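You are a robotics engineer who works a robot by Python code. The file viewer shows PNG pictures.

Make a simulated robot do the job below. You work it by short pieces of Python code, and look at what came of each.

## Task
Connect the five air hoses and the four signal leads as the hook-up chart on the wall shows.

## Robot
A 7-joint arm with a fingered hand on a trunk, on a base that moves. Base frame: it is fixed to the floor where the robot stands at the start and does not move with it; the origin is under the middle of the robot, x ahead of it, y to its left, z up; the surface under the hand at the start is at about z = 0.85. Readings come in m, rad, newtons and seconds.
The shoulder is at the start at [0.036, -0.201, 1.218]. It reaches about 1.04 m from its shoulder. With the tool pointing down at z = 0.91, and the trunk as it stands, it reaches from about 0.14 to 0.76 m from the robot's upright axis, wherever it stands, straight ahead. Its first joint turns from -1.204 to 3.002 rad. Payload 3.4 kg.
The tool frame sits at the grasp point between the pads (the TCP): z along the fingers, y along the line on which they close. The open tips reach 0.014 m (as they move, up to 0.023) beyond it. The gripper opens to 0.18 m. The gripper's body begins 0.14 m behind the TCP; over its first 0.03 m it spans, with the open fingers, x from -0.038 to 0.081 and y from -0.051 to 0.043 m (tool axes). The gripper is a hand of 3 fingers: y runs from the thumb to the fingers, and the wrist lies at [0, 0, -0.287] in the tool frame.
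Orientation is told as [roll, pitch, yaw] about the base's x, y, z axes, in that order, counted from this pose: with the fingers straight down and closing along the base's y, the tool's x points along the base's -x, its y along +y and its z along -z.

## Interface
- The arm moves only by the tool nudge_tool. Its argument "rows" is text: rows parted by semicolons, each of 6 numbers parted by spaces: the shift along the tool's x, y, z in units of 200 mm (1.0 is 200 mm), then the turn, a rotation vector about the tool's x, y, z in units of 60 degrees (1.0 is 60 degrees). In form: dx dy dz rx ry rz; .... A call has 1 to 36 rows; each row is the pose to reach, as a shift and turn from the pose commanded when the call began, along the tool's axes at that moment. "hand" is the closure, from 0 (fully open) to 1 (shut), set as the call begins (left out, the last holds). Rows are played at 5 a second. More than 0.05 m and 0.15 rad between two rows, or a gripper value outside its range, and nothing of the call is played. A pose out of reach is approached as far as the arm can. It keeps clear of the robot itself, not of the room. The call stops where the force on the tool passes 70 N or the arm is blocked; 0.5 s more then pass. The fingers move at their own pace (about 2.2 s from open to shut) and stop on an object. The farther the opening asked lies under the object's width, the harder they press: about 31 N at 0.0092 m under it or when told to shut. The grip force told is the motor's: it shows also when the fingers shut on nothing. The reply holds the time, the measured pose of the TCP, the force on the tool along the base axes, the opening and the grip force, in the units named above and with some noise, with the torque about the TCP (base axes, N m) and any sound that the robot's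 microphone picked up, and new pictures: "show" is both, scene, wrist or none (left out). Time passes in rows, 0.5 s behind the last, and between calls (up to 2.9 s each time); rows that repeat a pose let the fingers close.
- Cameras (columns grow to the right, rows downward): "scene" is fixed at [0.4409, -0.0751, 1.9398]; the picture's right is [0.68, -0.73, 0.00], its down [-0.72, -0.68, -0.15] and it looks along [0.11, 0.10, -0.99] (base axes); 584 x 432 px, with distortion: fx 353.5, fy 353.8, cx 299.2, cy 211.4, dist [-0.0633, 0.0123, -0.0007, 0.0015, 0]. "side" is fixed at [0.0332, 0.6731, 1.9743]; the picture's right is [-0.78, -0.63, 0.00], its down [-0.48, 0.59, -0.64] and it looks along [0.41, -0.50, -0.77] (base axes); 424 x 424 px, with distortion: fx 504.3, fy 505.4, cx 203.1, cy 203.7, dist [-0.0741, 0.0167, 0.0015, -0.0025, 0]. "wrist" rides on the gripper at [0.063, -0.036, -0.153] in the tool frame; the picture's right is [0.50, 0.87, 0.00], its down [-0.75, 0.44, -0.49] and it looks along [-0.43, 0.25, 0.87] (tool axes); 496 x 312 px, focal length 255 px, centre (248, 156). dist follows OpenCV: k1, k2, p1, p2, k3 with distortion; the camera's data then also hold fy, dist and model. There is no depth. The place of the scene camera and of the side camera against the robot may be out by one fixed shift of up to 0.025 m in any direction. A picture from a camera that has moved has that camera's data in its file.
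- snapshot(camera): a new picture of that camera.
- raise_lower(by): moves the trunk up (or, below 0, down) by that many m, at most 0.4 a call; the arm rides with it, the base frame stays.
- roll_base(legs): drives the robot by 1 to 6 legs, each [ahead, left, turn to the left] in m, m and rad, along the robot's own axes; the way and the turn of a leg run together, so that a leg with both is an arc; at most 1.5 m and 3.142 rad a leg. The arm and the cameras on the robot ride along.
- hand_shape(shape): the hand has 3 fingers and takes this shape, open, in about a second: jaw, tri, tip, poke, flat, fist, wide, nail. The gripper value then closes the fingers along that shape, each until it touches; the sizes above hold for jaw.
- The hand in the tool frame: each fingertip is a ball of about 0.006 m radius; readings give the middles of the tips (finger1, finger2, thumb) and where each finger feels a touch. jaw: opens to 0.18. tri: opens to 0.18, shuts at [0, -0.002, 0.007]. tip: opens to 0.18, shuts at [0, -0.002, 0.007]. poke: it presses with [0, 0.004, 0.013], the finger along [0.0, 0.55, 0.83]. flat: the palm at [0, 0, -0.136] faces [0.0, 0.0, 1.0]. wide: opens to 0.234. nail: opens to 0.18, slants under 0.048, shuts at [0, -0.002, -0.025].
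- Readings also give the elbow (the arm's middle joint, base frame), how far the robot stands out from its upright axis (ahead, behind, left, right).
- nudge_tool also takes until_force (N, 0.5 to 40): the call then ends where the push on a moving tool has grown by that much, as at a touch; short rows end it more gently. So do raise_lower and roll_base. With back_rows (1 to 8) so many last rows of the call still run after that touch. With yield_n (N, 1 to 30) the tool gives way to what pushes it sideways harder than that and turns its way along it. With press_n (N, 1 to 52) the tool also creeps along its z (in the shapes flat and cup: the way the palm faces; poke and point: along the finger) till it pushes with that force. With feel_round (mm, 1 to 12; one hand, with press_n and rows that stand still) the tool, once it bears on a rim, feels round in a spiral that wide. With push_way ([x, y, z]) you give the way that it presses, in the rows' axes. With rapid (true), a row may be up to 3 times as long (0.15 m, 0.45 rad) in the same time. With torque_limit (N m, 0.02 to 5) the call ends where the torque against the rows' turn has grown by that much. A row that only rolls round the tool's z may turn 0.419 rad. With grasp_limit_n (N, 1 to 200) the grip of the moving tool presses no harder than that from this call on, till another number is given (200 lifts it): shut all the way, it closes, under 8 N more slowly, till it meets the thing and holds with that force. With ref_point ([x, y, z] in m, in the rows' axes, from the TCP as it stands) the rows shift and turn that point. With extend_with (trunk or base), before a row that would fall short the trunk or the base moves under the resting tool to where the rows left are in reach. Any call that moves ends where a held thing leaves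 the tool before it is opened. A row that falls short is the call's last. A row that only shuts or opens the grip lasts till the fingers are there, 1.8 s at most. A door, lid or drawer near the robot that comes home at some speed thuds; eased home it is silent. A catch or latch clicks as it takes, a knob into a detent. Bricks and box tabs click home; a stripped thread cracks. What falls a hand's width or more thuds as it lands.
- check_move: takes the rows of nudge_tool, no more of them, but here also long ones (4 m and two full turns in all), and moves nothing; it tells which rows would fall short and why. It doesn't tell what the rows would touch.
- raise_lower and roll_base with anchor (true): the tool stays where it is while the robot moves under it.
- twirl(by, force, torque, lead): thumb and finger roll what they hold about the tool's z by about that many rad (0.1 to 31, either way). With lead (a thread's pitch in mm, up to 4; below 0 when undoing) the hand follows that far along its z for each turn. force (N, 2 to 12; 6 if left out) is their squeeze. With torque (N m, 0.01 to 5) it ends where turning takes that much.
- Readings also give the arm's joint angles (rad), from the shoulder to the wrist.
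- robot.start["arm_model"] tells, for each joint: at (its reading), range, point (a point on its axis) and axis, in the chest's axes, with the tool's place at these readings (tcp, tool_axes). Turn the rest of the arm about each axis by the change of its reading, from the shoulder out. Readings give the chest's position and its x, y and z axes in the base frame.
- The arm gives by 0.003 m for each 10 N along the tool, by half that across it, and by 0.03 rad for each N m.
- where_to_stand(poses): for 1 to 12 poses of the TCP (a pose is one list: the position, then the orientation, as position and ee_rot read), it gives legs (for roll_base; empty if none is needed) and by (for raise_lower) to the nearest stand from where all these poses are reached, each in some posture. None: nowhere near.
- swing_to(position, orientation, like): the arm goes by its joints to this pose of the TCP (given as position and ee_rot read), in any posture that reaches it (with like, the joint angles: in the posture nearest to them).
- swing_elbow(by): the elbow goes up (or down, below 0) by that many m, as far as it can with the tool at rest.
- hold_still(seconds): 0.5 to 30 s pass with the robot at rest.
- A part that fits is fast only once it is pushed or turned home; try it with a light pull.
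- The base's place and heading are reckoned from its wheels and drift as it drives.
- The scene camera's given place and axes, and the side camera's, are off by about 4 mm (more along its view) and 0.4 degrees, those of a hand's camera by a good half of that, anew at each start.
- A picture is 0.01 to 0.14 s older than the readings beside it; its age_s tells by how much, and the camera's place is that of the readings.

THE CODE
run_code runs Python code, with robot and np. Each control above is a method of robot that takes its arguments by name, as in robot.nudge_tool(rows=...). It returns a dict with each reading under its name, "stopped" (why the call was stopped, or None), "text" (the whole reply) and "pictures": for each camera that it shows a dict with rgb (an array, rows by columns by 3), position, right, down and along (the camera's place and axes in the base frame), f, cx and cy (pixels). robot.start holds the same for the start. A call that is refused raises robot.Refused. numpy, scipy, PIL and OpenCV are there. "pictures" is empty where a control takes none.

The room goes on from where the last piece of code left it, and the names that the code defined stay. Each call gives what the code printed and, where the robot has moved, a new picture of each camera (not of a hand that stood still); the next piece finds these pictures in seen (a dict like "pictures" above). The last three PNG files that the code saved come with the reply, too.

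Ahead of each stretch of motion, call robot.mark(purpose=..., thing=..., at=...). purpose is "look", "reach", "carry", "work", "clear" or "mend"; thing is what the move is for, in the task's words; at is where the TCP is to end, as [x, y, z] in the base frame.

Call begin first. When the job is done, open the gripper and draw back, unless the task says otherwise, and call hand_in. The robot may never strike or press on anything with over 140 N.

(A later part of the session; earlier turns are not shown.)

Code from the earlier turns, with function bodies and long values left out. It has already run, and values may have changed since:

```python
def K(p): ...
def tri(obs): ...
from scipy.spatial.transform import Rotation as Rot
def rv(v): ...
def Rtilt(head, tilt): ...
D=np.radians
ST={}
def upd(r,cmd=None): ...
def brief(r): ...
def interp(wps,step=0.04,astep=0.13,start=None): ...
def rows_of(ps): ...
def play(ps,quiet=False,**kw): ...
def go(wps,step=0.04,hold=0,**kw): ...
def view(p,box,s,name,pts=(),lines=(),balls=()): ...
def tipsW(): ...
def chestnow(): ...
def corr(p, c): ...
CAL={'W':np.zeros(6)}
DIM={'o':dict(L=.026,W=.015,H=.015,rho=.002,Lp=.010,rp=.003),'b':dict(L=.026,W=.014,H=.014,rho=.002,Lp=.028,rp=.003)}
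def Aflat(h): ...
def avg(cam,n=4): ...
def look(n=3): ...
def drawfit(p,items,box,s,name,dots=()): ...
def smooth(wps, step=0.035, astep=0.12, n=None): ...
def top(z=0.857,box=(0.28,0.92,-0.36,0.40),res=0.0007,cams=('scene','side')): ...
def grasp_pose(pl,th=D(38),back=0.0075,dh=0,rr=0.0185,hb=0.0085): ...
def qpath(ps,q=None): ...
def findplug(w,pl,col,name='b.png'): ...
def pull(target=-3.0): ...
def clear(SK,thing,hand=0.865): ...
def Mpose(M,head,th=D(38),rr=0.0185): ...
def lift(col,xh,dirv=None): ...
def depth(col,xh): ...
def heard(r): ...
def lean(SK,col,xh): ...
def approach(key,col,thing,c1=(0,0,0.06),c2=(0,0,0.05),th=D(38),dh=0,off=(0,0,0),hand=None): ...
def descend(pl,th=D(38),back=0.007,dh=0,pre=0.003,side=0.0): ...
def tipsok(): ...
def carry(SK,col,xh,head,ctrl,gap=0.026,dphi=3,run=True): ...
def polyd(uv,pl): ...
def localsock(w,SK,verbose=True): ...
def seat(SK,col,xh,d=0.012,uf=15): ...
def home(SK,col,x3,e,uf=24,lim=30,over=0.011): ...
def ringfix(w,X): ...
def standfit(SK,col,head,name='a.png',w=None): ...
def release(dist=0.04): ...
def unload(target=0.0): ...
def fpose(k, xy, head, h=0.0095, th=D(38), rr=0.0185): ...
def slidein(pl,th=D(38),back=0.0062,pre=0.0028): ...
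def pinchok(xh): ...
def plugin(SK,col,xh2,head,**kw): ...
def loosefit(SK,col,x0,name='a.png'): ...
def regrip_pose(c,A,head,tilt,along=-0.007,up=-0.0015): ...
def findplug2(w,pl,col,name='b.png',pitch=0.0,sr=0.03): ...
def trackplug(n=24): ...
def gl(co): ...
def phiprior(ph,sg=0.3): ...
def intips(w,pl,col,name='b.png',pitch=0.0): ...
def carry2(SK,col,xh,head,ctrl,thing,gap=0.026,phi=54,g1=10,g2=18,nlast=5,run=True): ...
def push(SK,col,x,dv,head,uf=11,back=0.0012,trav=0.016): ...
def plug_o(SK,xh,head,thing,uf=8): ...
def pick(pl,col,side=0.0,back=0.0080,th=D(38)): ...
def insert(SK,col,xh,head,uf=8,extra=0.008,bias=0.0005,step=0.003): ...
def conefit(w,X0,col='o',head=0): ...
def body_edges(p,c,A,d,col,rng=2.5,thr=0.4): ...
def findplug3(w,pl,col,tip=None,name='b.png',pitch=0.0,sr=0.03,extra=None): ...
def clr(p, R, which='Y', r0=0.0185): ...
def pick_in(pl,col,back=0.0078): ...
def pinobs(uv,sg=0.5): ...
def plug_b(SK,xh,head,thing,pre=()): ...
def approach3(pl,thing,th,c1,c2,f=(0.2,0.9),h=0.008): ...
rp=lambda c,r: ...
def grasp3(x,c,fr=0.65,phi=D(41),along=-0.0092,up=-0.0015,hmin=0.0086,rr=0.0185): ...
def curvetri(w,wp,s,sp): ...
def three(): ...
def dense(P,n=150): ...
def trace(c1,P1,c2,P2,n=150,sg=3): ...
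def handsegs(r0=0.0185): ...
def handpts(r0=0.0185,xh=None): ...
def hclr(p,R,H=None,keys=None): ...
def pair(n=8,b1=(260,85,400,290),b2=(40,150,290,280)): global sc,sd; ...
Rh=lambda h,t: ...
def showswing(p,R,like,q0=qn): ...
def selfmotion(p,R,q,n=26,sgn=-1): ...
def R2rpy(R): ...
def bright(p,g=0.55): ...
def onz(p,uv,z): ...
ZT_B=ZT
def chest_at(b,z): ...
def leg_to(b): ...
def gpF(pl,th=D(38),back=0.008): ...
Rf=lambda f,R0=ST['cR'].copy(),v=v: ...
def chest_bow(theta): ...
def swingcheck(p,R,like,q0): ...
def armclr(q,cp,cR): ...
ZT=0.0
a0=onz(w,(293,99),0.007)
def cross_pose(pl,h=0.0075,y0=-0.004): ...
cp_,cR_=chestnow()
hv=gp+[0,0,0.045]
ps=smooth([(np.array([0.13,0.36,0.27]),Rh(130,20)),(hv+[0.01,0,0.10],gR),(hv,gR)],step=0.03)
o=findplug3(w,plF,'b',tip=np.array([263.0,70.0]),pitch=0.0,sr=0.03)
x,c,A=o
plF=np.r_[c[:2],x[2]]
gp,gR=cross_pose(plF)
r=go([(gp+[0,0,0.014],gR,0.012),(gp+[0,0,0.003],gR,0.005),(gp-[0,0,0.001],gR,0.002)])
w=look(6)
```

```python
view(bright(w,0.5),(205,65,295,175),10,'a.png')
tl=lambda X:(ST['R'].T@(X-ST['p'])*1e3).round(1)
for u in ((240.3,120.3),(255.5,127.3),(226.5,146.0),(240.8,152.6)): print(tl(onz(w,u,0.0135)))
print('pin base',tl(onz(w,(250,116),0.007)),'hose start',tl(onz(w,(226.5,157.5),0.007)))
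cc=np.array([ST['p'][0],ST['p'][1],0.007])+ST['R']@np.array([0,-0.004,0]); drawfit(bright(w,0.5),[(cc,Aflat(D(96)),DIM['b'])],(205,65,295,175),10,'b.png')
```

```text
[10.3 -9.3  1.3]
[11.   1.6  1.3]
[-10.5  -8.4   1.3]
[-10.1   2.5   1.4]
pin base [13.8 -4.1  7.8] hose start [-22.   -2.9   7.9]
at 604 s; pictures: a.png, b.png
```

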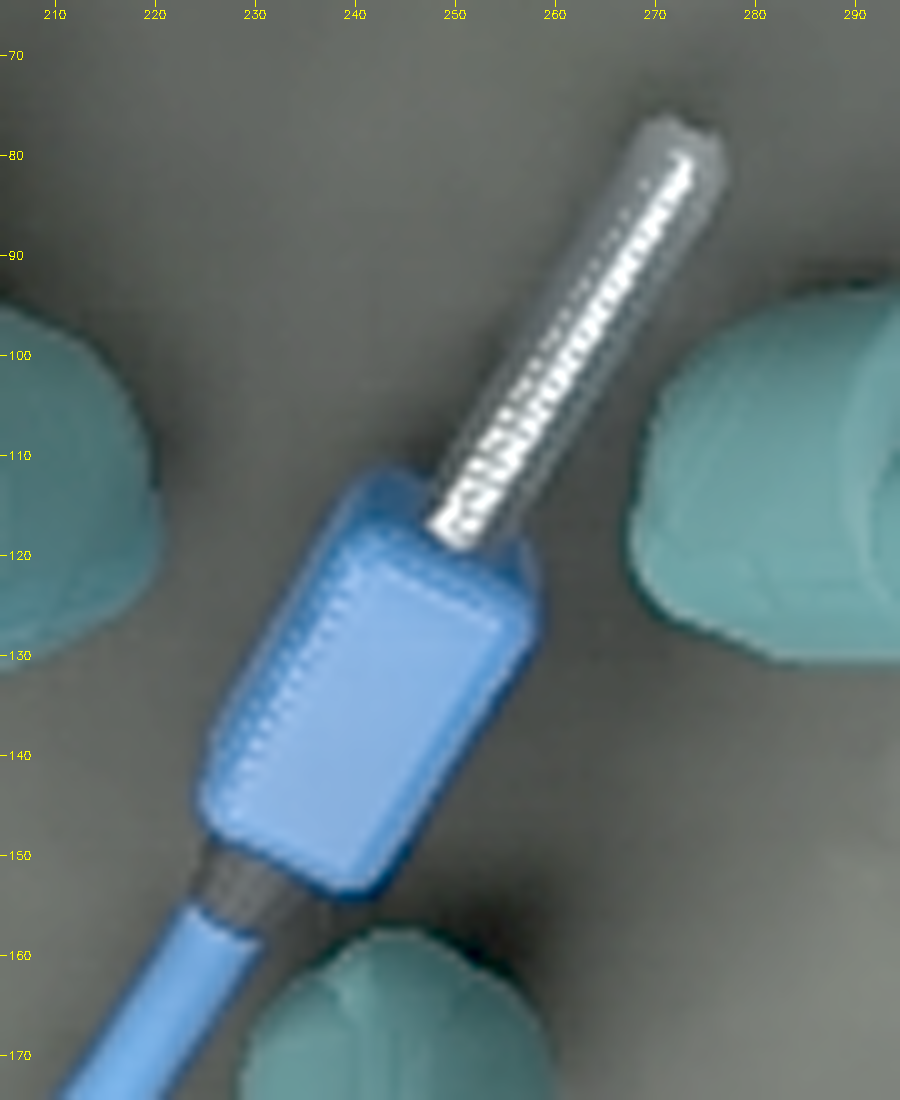

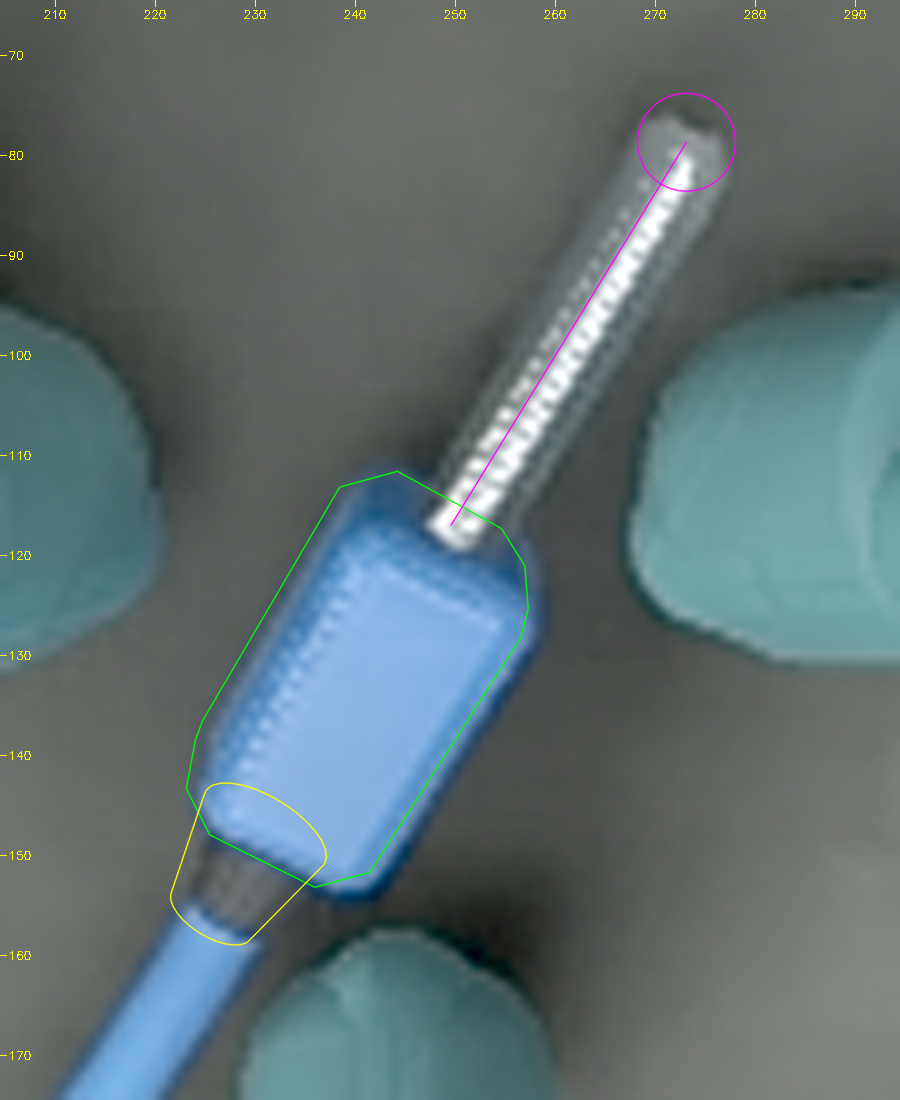

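```python
p0,Rr=ST['cp'].copy(),ST['cR'].copy()
r=play([(p0+[0,0,0.0015],Rr)]*3,hand=1.0,grasp_limit_n=16); w=look(3); view(bright(w,0.5),(195,65,305,185),8,'a.png')
robot.mark(purpose='mend',thing='air hose V4-GRIPPER SHUT: lift it from the floor back onto the bench',at=[0.12,0.40,0.30])
r=play([(p0+[0,0,0.008],Rr),(p0+[0.002,0,0.018],Rr),(p0+[0.004,0,0.035],Rr)]); w=look(3); view(bright(w,0.5),(195,65,305,185),8,'b.png')
```

```text
t 605.5 stop None p [0.1034, 0.436, 0.0153] rpy [0.005, -0.006, -1.467] F [1.3, -1.2, 4.4] T [-0.1, -0.05, -0.01] w 0.021 gf 14.4
   tips [[0.016, 0.0085, 0.0066], [-0.0146, 0.007, 0.0074], [0.0002, -0.0177, 0.0072]] q [0.614, 0.4, -1.398, 1.178, 0.25, -0.827, 1.454]
   > mean force: [-0.85, -0.68, 4.69]
   > touch: [-, [-0.0137, 0.007, 0.0139], [-0.0002, -0.0121, 0.0066]]
   > joints allow a turn about the tool's z of: [2.443, -5.411]
   > stops so far: 1, the hardest at 72 N
t 606.8 stop None p [0.1032, 0.4365, 0.0468] rpy [-0.002, 0.002, -1.467] F [-0.2, 0.2, 0.5] T [0.01, 0.0, 0.0] w 0.018 gf 16.1
   tips [[0.0042, 0.0045, 0.0037], [-0.0046, 0.0048, 0.0051], [-0.001, -0.0156, 0.007]] q [0.618, 0.475, -1.401, 1.346, 0.26, -0.913, 1.471]
   > touch: [[0.0032, 0.0016, 0.0058], [-0.004, 0.0013, 0.006], [0.0001, -0.0126, 0.0058]]
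   > joints allow a turn about the tool's z of: [2.443, -5.411]
   > stops so far: 1, the hardest at 72 N
at 607 s; pictures: scene, wrist, side, a.png, b.png
```

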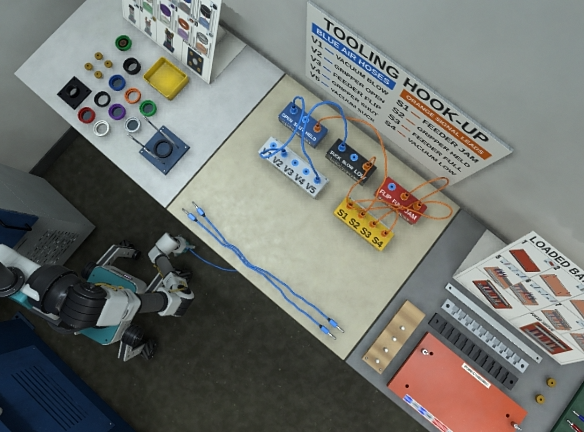

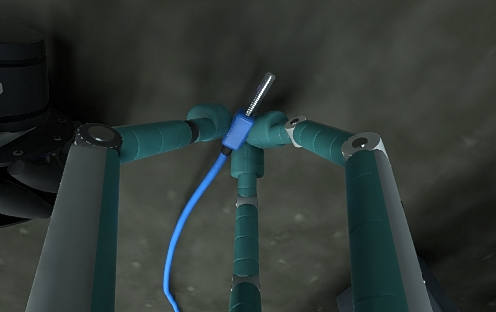

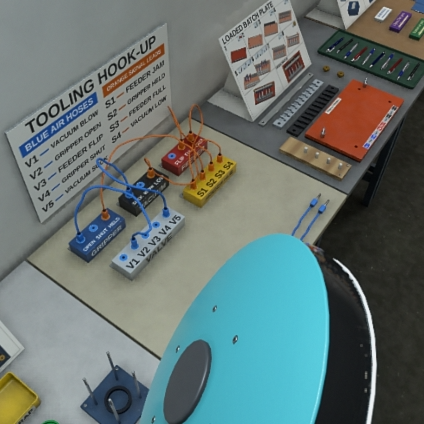

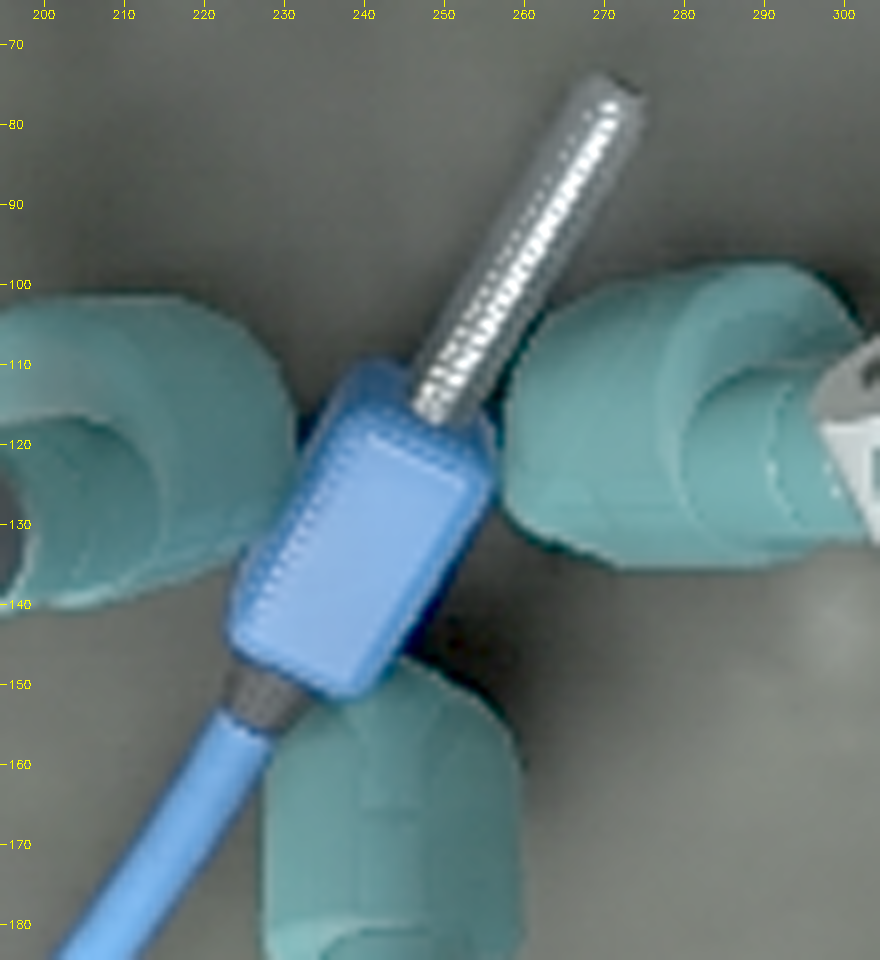

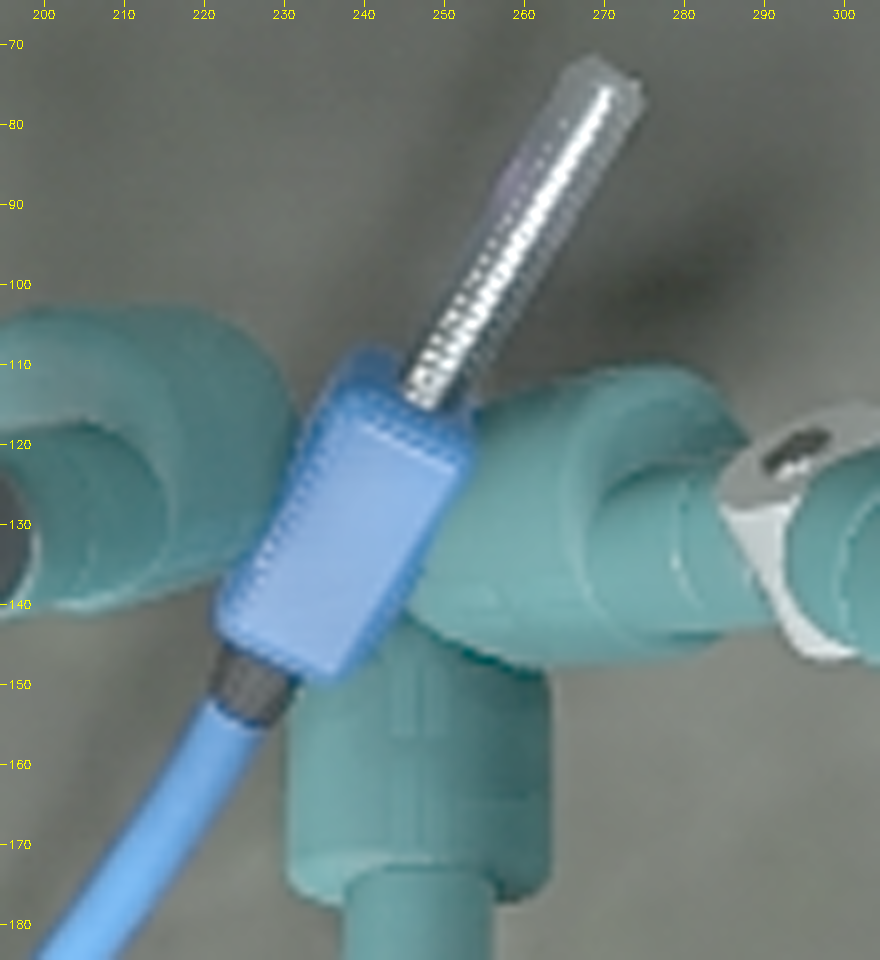

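```python
Rc0=ST['cR'].copy()
Rlean=lambda a,R=Rc0:R@rv([0,D(a),0])
print('hose side z',(-Rlean(30)[:,0]).round(2))
if Rlean(30)[2,0]<0: Rlean=lambda a,R=Rc0:R@rv([0,-D(a),0])
print('hose side z',(-Rlean(30)[:,0]).round(2),Rlean(30)[:,2].round(2))
ps=smooth([(np.array([0.115,0.43,0.12]),Rlean(8)),(np.array([0.13,0.42,0.22]),Rlean(28))],step=0.035)
c=robot.check_move(rows=rows_of(ps))['text']; print(c)
if c.startswith('every'):
    r=play(ps,grasp_limit_n=19)
    if not r['stopped']:
        r=robot.raise_lower(by=0.4); upd(r); brief(r); print(r['elbow'],r['chest position'],r['trunk travel left (down, up)'])
        w=look(1); view(bright(w,0.6),(195,65,305,185),8,'b.png')
```

```text
hose side z [ 0.09 -0.86 -0.5 ]
hose side z [ 0.09 -0.86 -0.5 ] [-0.05  0.5  -0.87]
every row is in reach
fingertips at the last pose, as now bent (base frame): [[0.136, 0.425, 0.218], [0.137, 0.417, 0.212], [0.115, 0.421, 0.213]]
t 608.7 stop None p [0.132, 0.4199, 0.2199] rpy [-0.006, 0.491, -1.469] F [0.3, 0.4, -0.7] T [-0.02, 0.02, -0.01] w 0.0179 gf 19.0
   tips [[0.0035, 0.0042, 0.004], [-0.0044, 0.0039, 0.006], [0.0003, -0.0166, 0.0059]] q [0.578, 1.011, -1.309, 1.944, 0.503, -0.517, 1.337]
   > touch: [[0.0032, 0.0015, 0.0075], [-0.004, 0.0011, 0.0072], [-0.0003, -0.0141, 0.0056]]
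   > joints allow a turn about the tool's z of: [2.967, -6.283]
   > stops so far: 1, the hardest at 72 N
t 614.2 stop None p [0.1315, 0.4199, 0.6197] rpy [-0.006, 0.487, -1.472] F [0.6, -1.8, -0.4] T [0.0, -0.01, -0.04] w 0.0186 gf 18.7
   tips [[0.0035, 0.0042, 0.004], [-0.0044, 0.0039, 0.006], [0.0003, -0.0166, 0.0059]] q [0.272, 0.827, -1.136, 1.717, 0.955, -0.703, 0.937]
   > touch: [[0.0036, 0.0016, 0.0059], [-0.0051, 0.0013, 0.0067], [0.0001, -0.0138, 0.0057]]
   > stops so far: 1, the hardest at 72 N
[-0.0334, 0.0311, 1.0707] [-0.2754, 0.4343, 1.3378] [-0.446, 0.096]
at 614 s; pictures: scene, wrist, side, b.png
```

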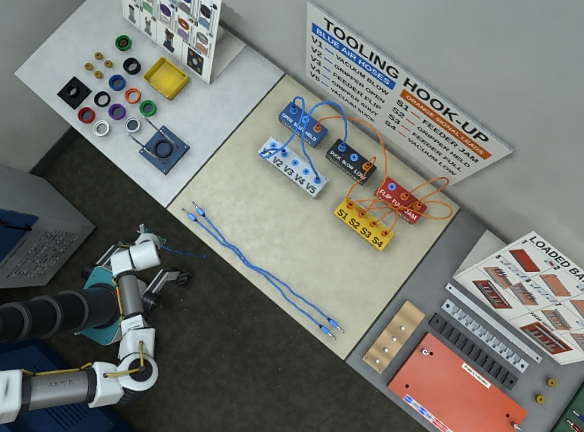

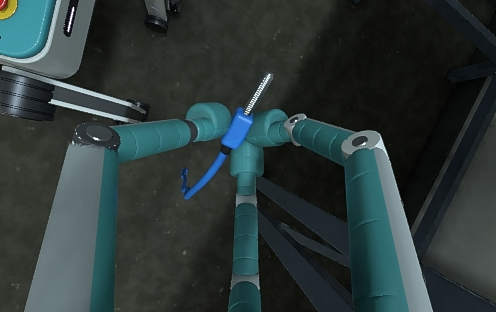

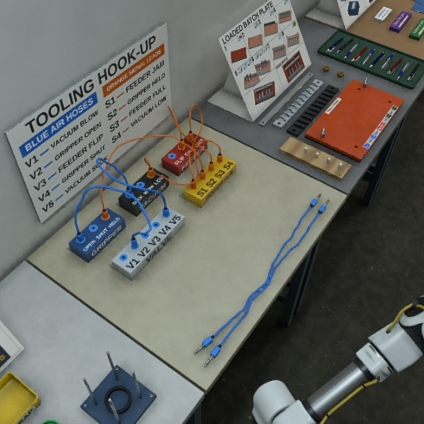

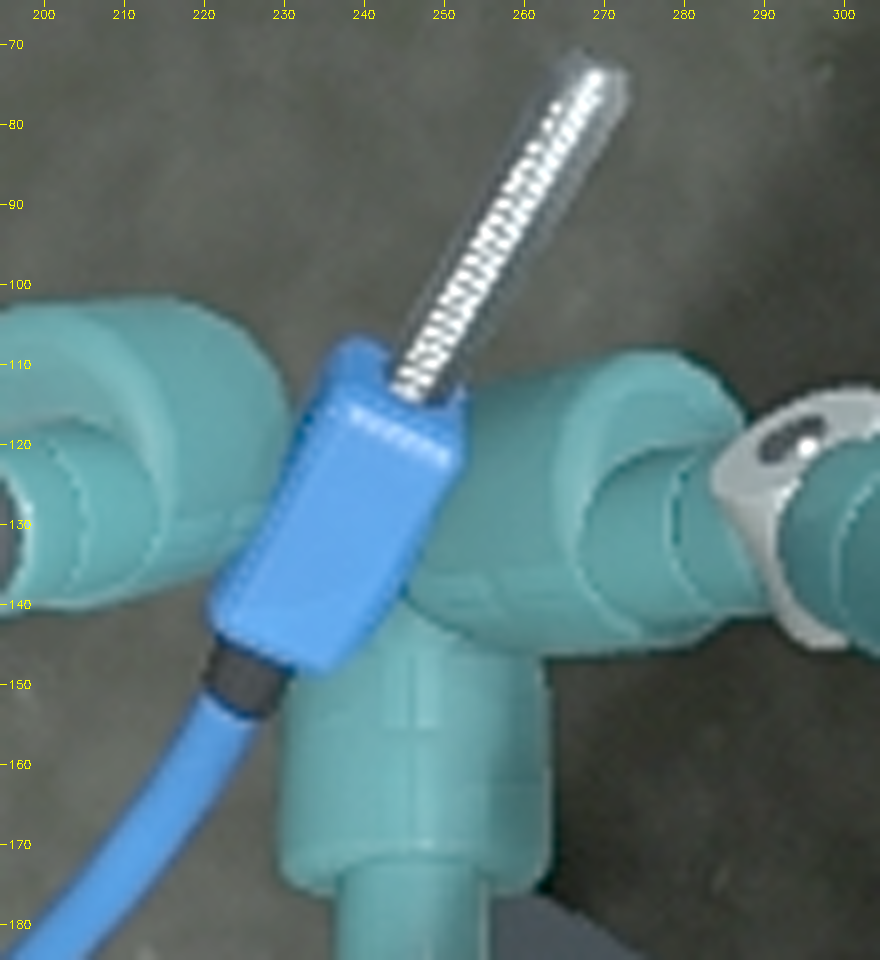

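```python
w=look(1); sc=corr(avg('scene',3),CAL['SC']); view(bright(sc,0.6),(130,210,230,290),9,'a.png'); view(bright(w,0.6),(150,130,250,220),8,'b.png')
print(tri([(w,np.array([184.5,171])),(sc,np.array([204,256]))]))
cp_,cR_=chestnow(); RU=Rlean(34)
ps=smooth([(np.array([0.14,0.42,0.85]),Rlean(30)),(np.array([0.19,0.42,1.15]),RU),(np.array([0.18,0.42,1.36]),RU)],step=0.04)
c=robot.check_move(rows=rows_of(ps))['text']; print(len(ps),c)
for (p,R),(q,e,m,el) in list(zip(ps,qpath(ps)))[::2]: print(p.round(3),np.round(q,2),round(float(np.max(np.abs(e))),4),np.round(el,2),np.round(armclr(q,cp_,cR_)[:3],3))
```

```text
(array([0.14157778, 0.31468027, 0.08223277]), [array([-0.25529763, -0.00223762]), array([ 0.02546863, -0.15059473])])
20 every row is in reach
fingertips at the last pose, as now bent (base frame): [[0.182, 0.425, 1.359], [0.183, 0.418, 1.353], [0.162, 0.42, 1.355]]
[0.133 0.419 0.639] [ 0.28  0.86 -1.13  1.77  0.97 -0.72  0.95] 0.0 [-0.03  0.02  1.08] [ 0.083  0.264 -0.267]
[0.137 0.419 0.717] [ 0.3   0.98 -1.08  1.98  0.99 -0.81  1.04] 0.0 [-0.02 -0.01  1.12] [ 0.091  0.342 -0.267]
[0.144 0.419 0.795] [ 0.35  1.09 -1.02  2.15  1.07 -0.89  1.11] 0.0 [-0.01 -0.03  1.15] [ 0.097  0.42  -0.267]
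[0.151 0.42  0.873] [ 0.43  1.17 -0.95  2.29  1.19 -0.97  1.15] 0.0 [-0.   -0.04  1.19] [ 0.098  0.497 -0.267]
[0.158 0.42  0.951] [ 0.53  1.24 -0.86  2.38  1.36 -1.06  1.19] 0.0 [ 0.   -0.05  1.22] [ 0.123  0.575 -0.267]
[0.166 0.42  1.028] [ 0.66  1.28 -0.76  2.42  1.55 -1.16  1.22] 0.0 [ 0.01 -0.06  1.25] [ 0.174  0.652 -0.267]
[0.172 0.42  1.106] [ 0.84  1.29 -0.69  2.42  1.74 -1.28  1.26] 0.0 [ 0.02 -0.05  1.27] [ 0.239  0.73  -0.267]
[0.178 0.42  1.184] [ 1.06  1.26 -0.67  2.36  1.92 -1.4   1.31] 0.0 [ 0.04 -0.05  1.29] [ 0.311  0.808 -0.267]
[0.181 0.42  1.262] [ 1.33  1.22 -0.73  2.27  2.07 -1.51  1.36] 0.0 [ 0.06 -0.03  1.32] [ 0.386  0.886 -0.267]
[0.181 0.42  1.34 ] [ 1.64  1.17 -0.87  2.14  2.19 -1.59  1.4 ] 0.0 [ 0.07 -0.02  1.37] [ 0.462  0.918 -0.267]
at 618 s; pictures: scene, wrist, side, a.png, b.png
```

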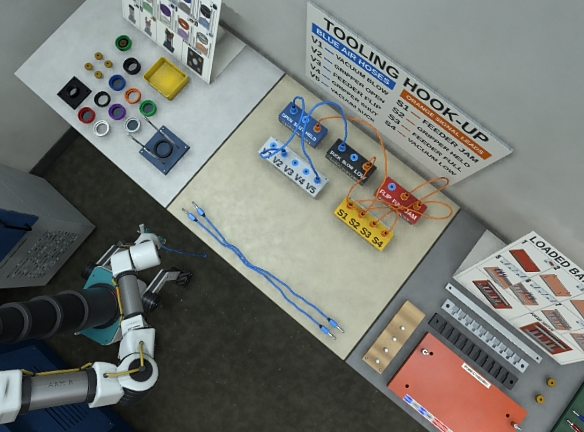

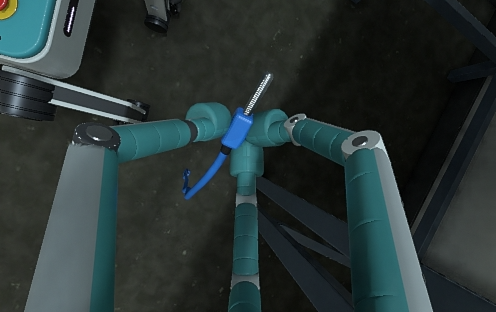

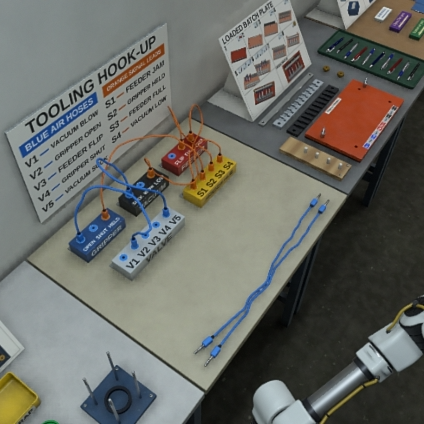

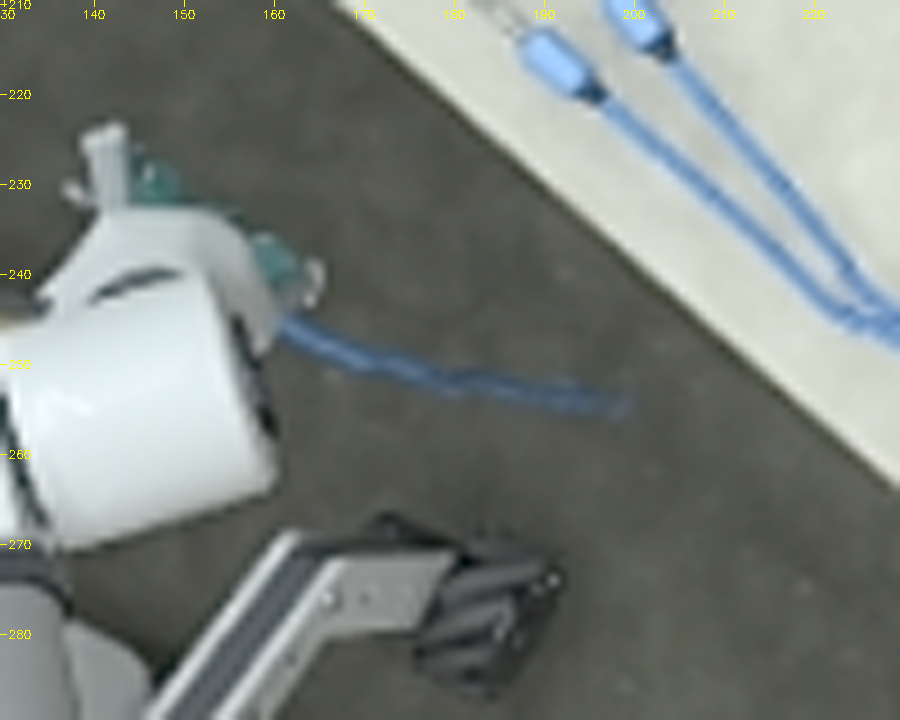

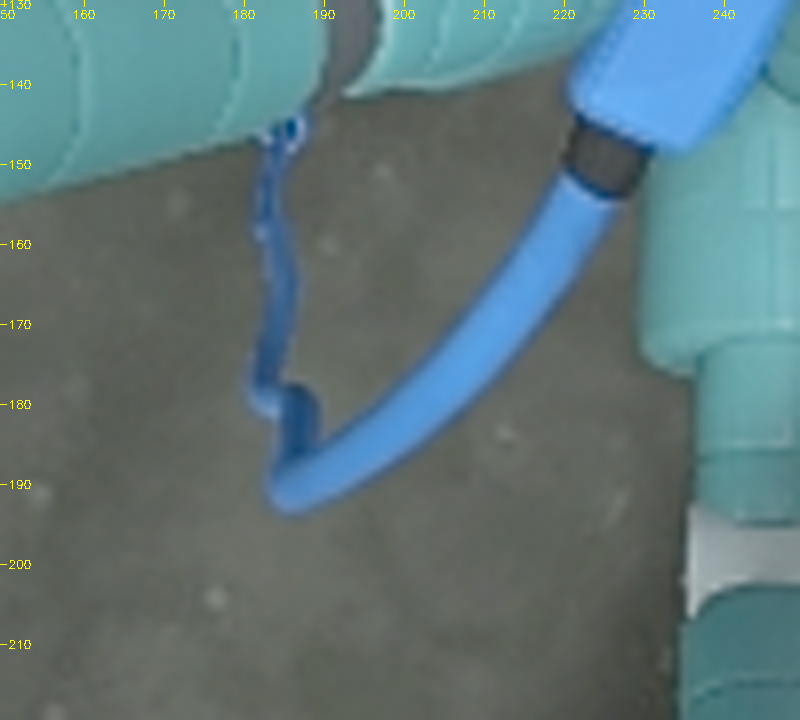

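```python
ps=smooth([(np.array([0.14,0.42,0.85]),Rlean(30)),(np.array([0.19,0.42,1.15]),RU),(np.array([0.18,0.42,1.40]),RU)],step=0.035)
c=robot.check_move(rows=rows_of(ps))['text']; print(c[:30])
robot.mark(purpose='mend',thing='air hose V4-GRIPPER SHUT: carry it back over the bench',at=[0.488,0.115,1.44])
r=play(ps)
if not r['stopped']:
    r=robot.raise_lower(by=0.04); upd(r); print(r['stopped'],r['position'],r['chest position'])
if not r['stopped']:
    lg=leg_to(np.array([0.029,0.167,0.257])); r=robot.roll_base(legs=[lg]); upd(r); brief(r); print(r['robot x, y, heading'],r['elbow'],r['chest position'])
ZT=ZT_B; cp_,cR_=chestnow()
```

```text
every row is in reach
fingerti
t 627.4 stop None p [0.178, 0.4199, 1.4002] rpy [0.002, 0.598, -1.466] F [0.7, 0.7, -0.2] T [-0.01, -0.01, -0.01] w 0.0186 gf 19.3
   tips [[0.0035, 0.0042, 0.004], [-0.0044, 0.0039, 0.006], [0.0004, -0.0159, 0.0062]] q [1.573, 0.984, -0.585, 2.058, 2.178, -1.805, 1.564]
   > touch: [[0.0039, 0.0011, 0.0058], [-0.0034, 0.001, 0.0077], [-0.0001, -0.0123, 0.0056]]
   > joints allow a turn about the tool's z of: [1.571, -4.538]
   > stops so far: 1, the hardest at 72 N
None [0.1786, 0.4171, 1.4389] [-0.2753, 0.4318, 1.3764]
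t 631.8 stop None p [0.4939, 0.1105, 1.4403] rpy [0.002, 0.598, -1.533] F [-0.9, 0.2, -0.6] T [0.04, -0.01, 0.01] w 0.0186 gf 19.3
   tips [[0.0035, 0.0042, 0.004], [-0.0044, 0.0039, 0.006], [0.0004, -0.0159, 0.0062]] q [1.553, 0.97, -0.559, 2.047, 2.173, -1.826, 1.567]
   > touch: [[0.0036, 0.0006, 0.0056], [-0.0039, 0.0015, 0.0073], [0.0, -0.0132, 0.0066]]
   > stops so far: 1, the hardest at 72 N
[0.0337, 0.1637, 0.254] [0.4066, -0.2683, 1.4009] [0.0412, 0.1542, 1.3772]
at 632 s; pictures: scene, wrist, side
```

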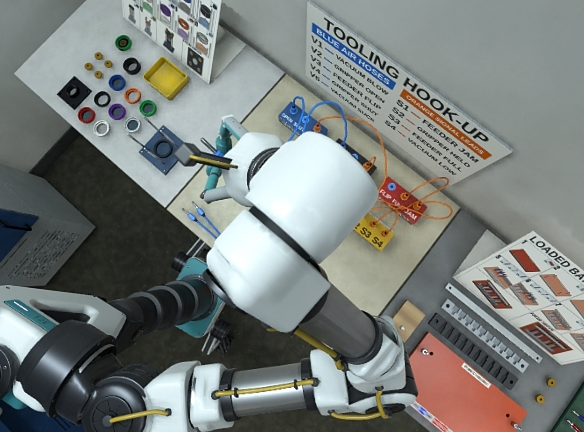

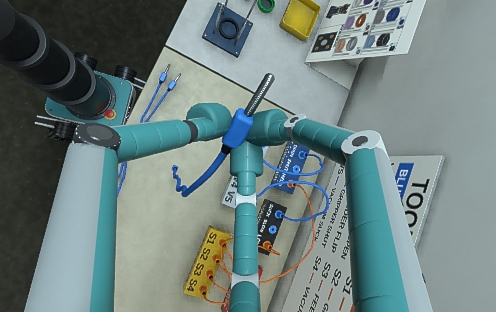

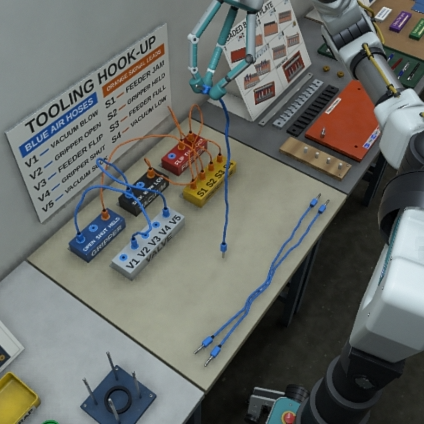

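```python
Rc1=Rtilt(D(185),0); Rl=lambda a:Rc1@rv([0,D(a),0]); print(np.degrees(np.linalg.norm(Rot.from_matrix(ST['cR'].T@Rl(34)).as_rotvec())))
psA=smooth([(np.array([0.49,0.0,1.445]),Rl(30)),(np.array([0.49,-0.12,1.44]),Rl(26)),(np.array([0.49,-0.12,1.385]),Rl(26))],step=0.025)
sv=ST['cp'].copy(),ST['cR'].copy(); ST['cp'],ST['cR']=psA[-1]
psB=smooth([(np.array([0.485,0.03,1.34]),Rl(28)),(np.array([0.47,0.22,1.17]),Rl(24)),(np.array([0.462,0.275,0.99]),Rl(8)),(np.array([0.46,0.275,0.885]),Rl(0))],step=0.03)
ST['cp'],ST['cR']=sv
al=psA+psB; print(len(al),robot.check_move(rows=rows_of(psA+psB[::2]))['text'])
for (p,R),(q,e,m,el) in list(zip(al,qpath(al)))[::3]: print(p.round(3),np.round(q,2),round(float(np.max(np.abs(e))),4),np.round(el,2))
```

```text
2.9121643158146306
36 every row is in reach
fingertips at the last pose, as now bent (base frame): [[0.463, 0.28, 0.895], [0.464, 0.271, 0.894], [0.444, 0.274, 0.893]]
[0.494 0.099 1.441] [ 1.8   1.12 -0.89  2.02  2.27 -1.7   1.42] 0.0 [ 0.37 -0.31  1.44]
[0.492 0.03  1.441] [ 2.16  1.26 -1.3   1.96  2.38 -1.73  1.22] 0.0 [ 0.31 -0.34  1.47]
[ 0.491 -0.039  1.436] [ 2.42  1.34 -1.58  1.9   2.41 -1.83  1.07] 0.0 [ 0.28 -0.36  1.47]
[ 0.49  -0.104  1.414] [ 2.5   1.43 -1.68  1.88  2.37 -1.93  0.96] 0.0 [ 0.25 -0.38  1.44]
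[ 0.49  -0.106  1.38 ] [ 2.41  1.49 -1.63  1.95  2.32 -1.9   0.94] 0.0 [ 0.25 -0.39  1.42]
[ 0.486 -0.027  1.343] [ 2.29  1.45 -1.61  2.12  2.3  -1.69  1.05] 0.0 [ 0.26 -0.38  1.43]
[0.482 0.045 1.293] [ 2.15  1.36 -1.6   2.27  2.2  -1.49  1.17] 0.0 [ 0.29 -0.36  1.44]
[0.477 0.109 1.233] [ 2.02  1.23 -1.64  2.37  2.03 -1.32  1.32] 0.0 [ 0.34 -0.33  1.44]
[0.473 0.166 1.167] [ 1.88  1.07 -1.7   2.4   1.8  -1.21  1.49] 0.0 [ 0.39 -0.29  1.44]
[0.468 0.214 1.093] [ 1.69  0.88 -1.73  2.37  1.55 -1.2   1.66] 0.0 [ 0.44 -0.23  1.4 ]
[0.464 0.25  1.014] [ 1.49  0.7  -1.74  2.26  1.35 -1.27  1.76] 0.0 [ 0.47 -0.16  1.35]
[0.461 0.272 0.929] [ 1.33  0.53 -1.78  2.1   1.2  -1.34  1.79] 0.0 [ 0.48 -0.11  1.29]
at 635 s; pictures: scene, wrist, side
```

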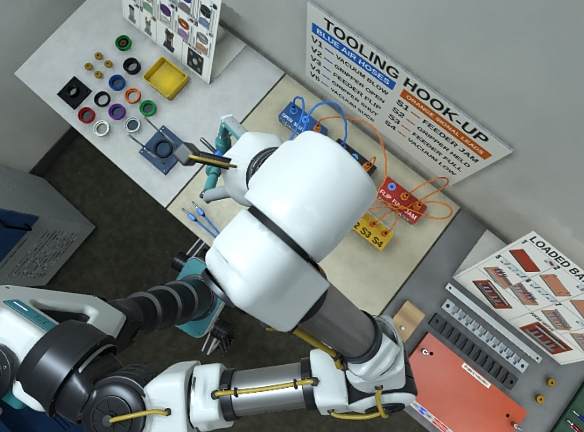

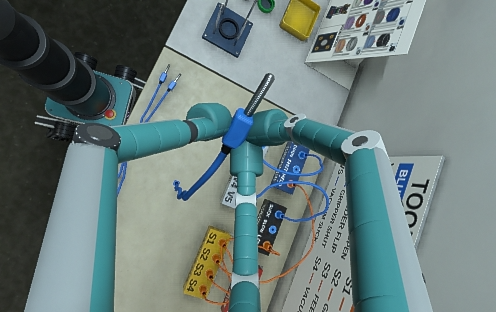

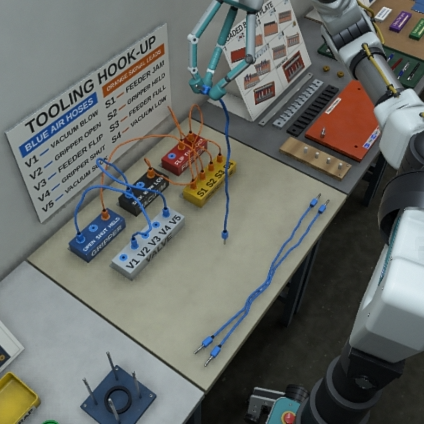

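```python
psA=smooth([(np.array([0.49,0.02,1.445]),Rl(31)),(np.array([0.49,-0.085,1.43]),Rl(28)),(np.array([0.49,-0.085,1.365]),Rl(28))],step=0.025)
sv=ST['cp'].copy(),ST['cR'].copy(); ST['cp'],ST['cR']=psA[-1]
psB=smooth([(np.array([0.485,0.06,1.32]),Rl(28)),(np.array([0.47,0.24,1.16]),Rl(24)),(np.array([0.462,0.275,0.99]),Rl(8)),(np.array([0.46,0.27,0.89]),Rl(0))],step=0.03)
ST['cp'],ST['cR']=sv
robot.mark(purpose='mend',thing='air hose V4-GRIPPER SHUT: lay it out on the bench',at=[0.46,0.27,0.866])
r=play(psA+psB); top()
```

```text
t 642.5 stop None p [0.4585, 0.2732, 0.8908] rpy [0.0, 0.0, -1.48] F [0.3, 0.2, -0.1] T [-0.01, 0.02, 0.01] w 0.0183 gf 19.1
   tips [[0.0053, 0.0038, 0.0051], [-0.0044, 0.0039, 0.006], [0.0004, -0.0159, 0.0062]] q [1.012, 0.469, -1.529, 2.009, 1.026, -1.588, 1.689]
   > touch: [[0.0051, 0.0009, 0.0067], [-0.0045, 0.0008, 0.0065], [0.0001, -0.0127, 0.0061]]
   > joints allow a turn about the tool's z of: [1.571, -4.887]
   > stops so far: 1, the hardest at 72 N
at 642 s; pictures: scene, wrist, side, t1.png, t2.png
```

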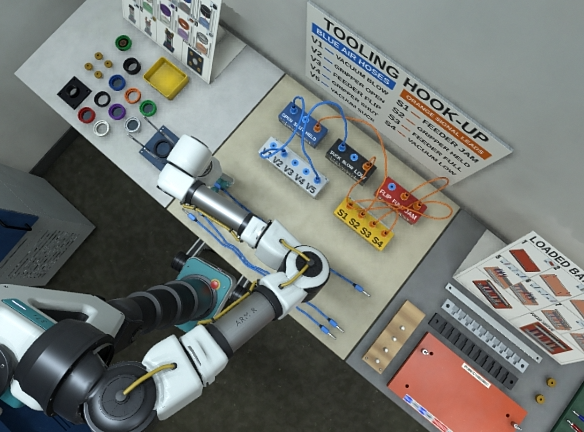

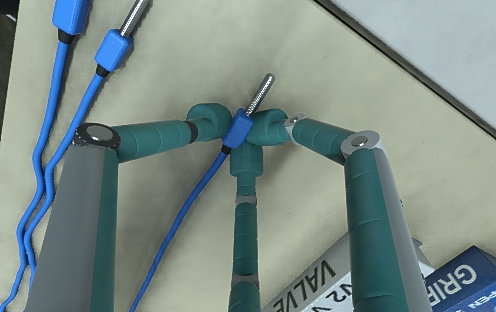

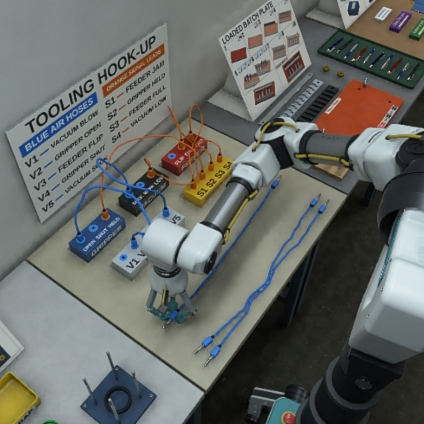

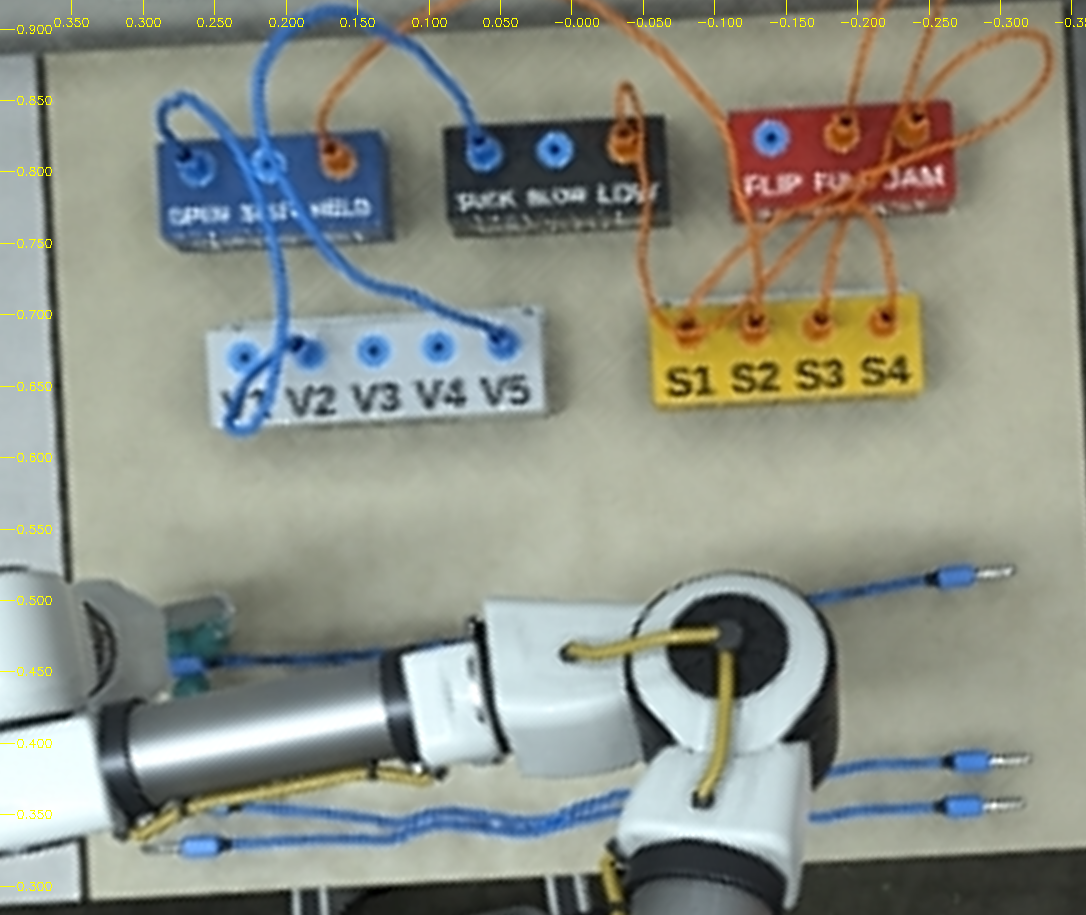

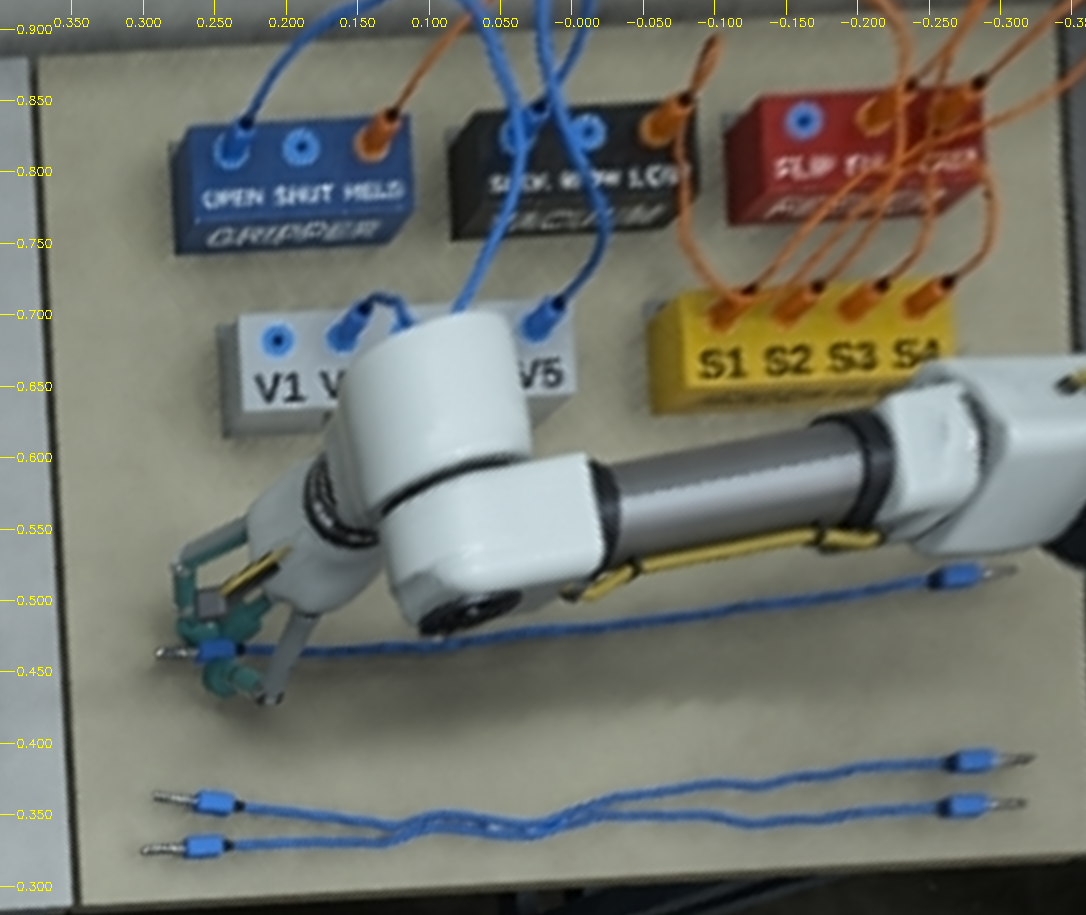

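```python
p0,Rr=ST['cp'].copy(),ST['cR'].copy()
r=go([(np.r_[p0[:2],ZT+0.020],Rr,0.01),(np.r_[p0[:2],ZT+0.0135],Rr,0.003)],quiet=True); print(r['force'],r['position'])
cpl=ST['p']+ST['R']@np.array([0,-0.006,0.006]); pl=np.array([cpl[0],cpl[1],D(95)])
robot.mark(purpose='clear',thing='air hose V4-GRIPPER SHUT',at=(ST['cp']+[0,0,0.03]).tolist())
p0=ST['cp'].copy(); r=play([(p0,Rr),(p0+[0,0,0.002],Rr),(p0+[0,0,0.008],Rr),(p0+[0,0,0.025],Rr)],hand=0.80,grasp_limit_n=12)
gp,gR=grasp_pose(pl,D(38),0.008); hv=gp-gR[:,2]*0.036+[0,0,0.008]
v=Rot.from_matrix(ST['cR'].T@gR).as_rotvec()
ps=smooth([(ST['cp']+[0,-0.005,0.02],ST['cR']@rv(v*0.2)),(hv+[0,0,0.015],ST['cR']@rv(v*0.9)),(hv,gR)])
c=robot.check_move(rows=rows_of(ps+[(gp,gR)]))['text']; print(c)
for (p,R),(q,e,m,el) in list(zip(ps,qpath(ps)))[::3]: print(p.round(3),np.round(q,2),round(float(np.max(np.abs(e))),4),np.round(el,2))
if c.startswith('every'):
    robot.mark(purpose='reach',thing='air hose V4-GRIPPER SHUT: its left plug',at=gp.tolist())
    r=play(ps+[ps[-1]],hand=0.865); w=look(6); pl=findplug(w,pl,'b')
```

```text
[0.2, -0.3, 2.2] [0.4579, 0.2717, 0.8639]
t 646.7 stop None p [0.4587, 0.2707, 0.8877] rpy [0.0, 0.002, -1.48] F [-0.8, -0.1, -0.4] T [-0.04, 0.0, 0.0] w 0.0356 gf 0.1
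   tips [[0.0214, 0.0127, 0.0074], [-0.0211, 0.0122, 0.0073], [0.0007, -0.0238, 0.0069]] q [1.012, 0.476, -1.536, 2.009, 1.023, -1.58, 1.689]
   > joints allow a turn about the tool's z of: [1.745, -4.887]
   > stops so far: 1, the hardest at 72 N
every row is in reach
fingertips at the last pose, as now bent (base frame): [[0.473, 0.261, 0.857], [0.431, 0.257, 0.857], [0.45, 0.288, 0.879]]
[0.46  0.269 0.892] [ 1.09  0.51 -1.6   2.01  1.09 -1.49  1.75] 0.0 [ 0.45 -0.1   1.22]
[0.459 0.263 0.903] [ 1.11  0.61 -1.58  2.04  1.21 -1.34  1.98] 0.0 [ 0.44 -0.14  1.23]
[0.458 0.256 0.91 ] [ 1.02  0.72 -1.48  2.08  1.25 -1.24  2.19] 0.0 [ 0.42 -0.18  1.22]
[0.456 0.25  0.913] [ 0.84  0.82 -1.3   2.13  1.22 -1.15  2.41] 0.0 [ 0.38 -0.22  1.2 ]
[0.455 0.244 0.912] [ 0.45  0.8  -0.91  2.18  1.11 -1.17  2.59] 0.0 [ 0.31 -0.24  1.13]
t 650.3 stop None p [0.4533, 0.2427, 0.9053] rpy [-0.666, -0.001, -3.051] F [-0.6, 0.2, 0.0] T [-0.01, -0.02, 0.01] w 0.0243 gf 0.0
   tips [[0.0155, 0.0099, 0.0072], [-0.0162, 0.0084, 0.007], [-0.0002, -0.0176, 0.007]] q [0.511, 0.892, -1.07, 2.21, 1.049, -0.972, 2.819]
   > joints allow a turn about the tool's z of: [0.873, -6.283]
   > stops so far: 1, the hardest at 72 N
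blob [0.4509 0.277  0.8576]
plug [0.4516 0.2753 1.696 ] deg 97.2 n 99 rms 0.28
at 650 s; pictures: scene, wrist, side, b.png
```

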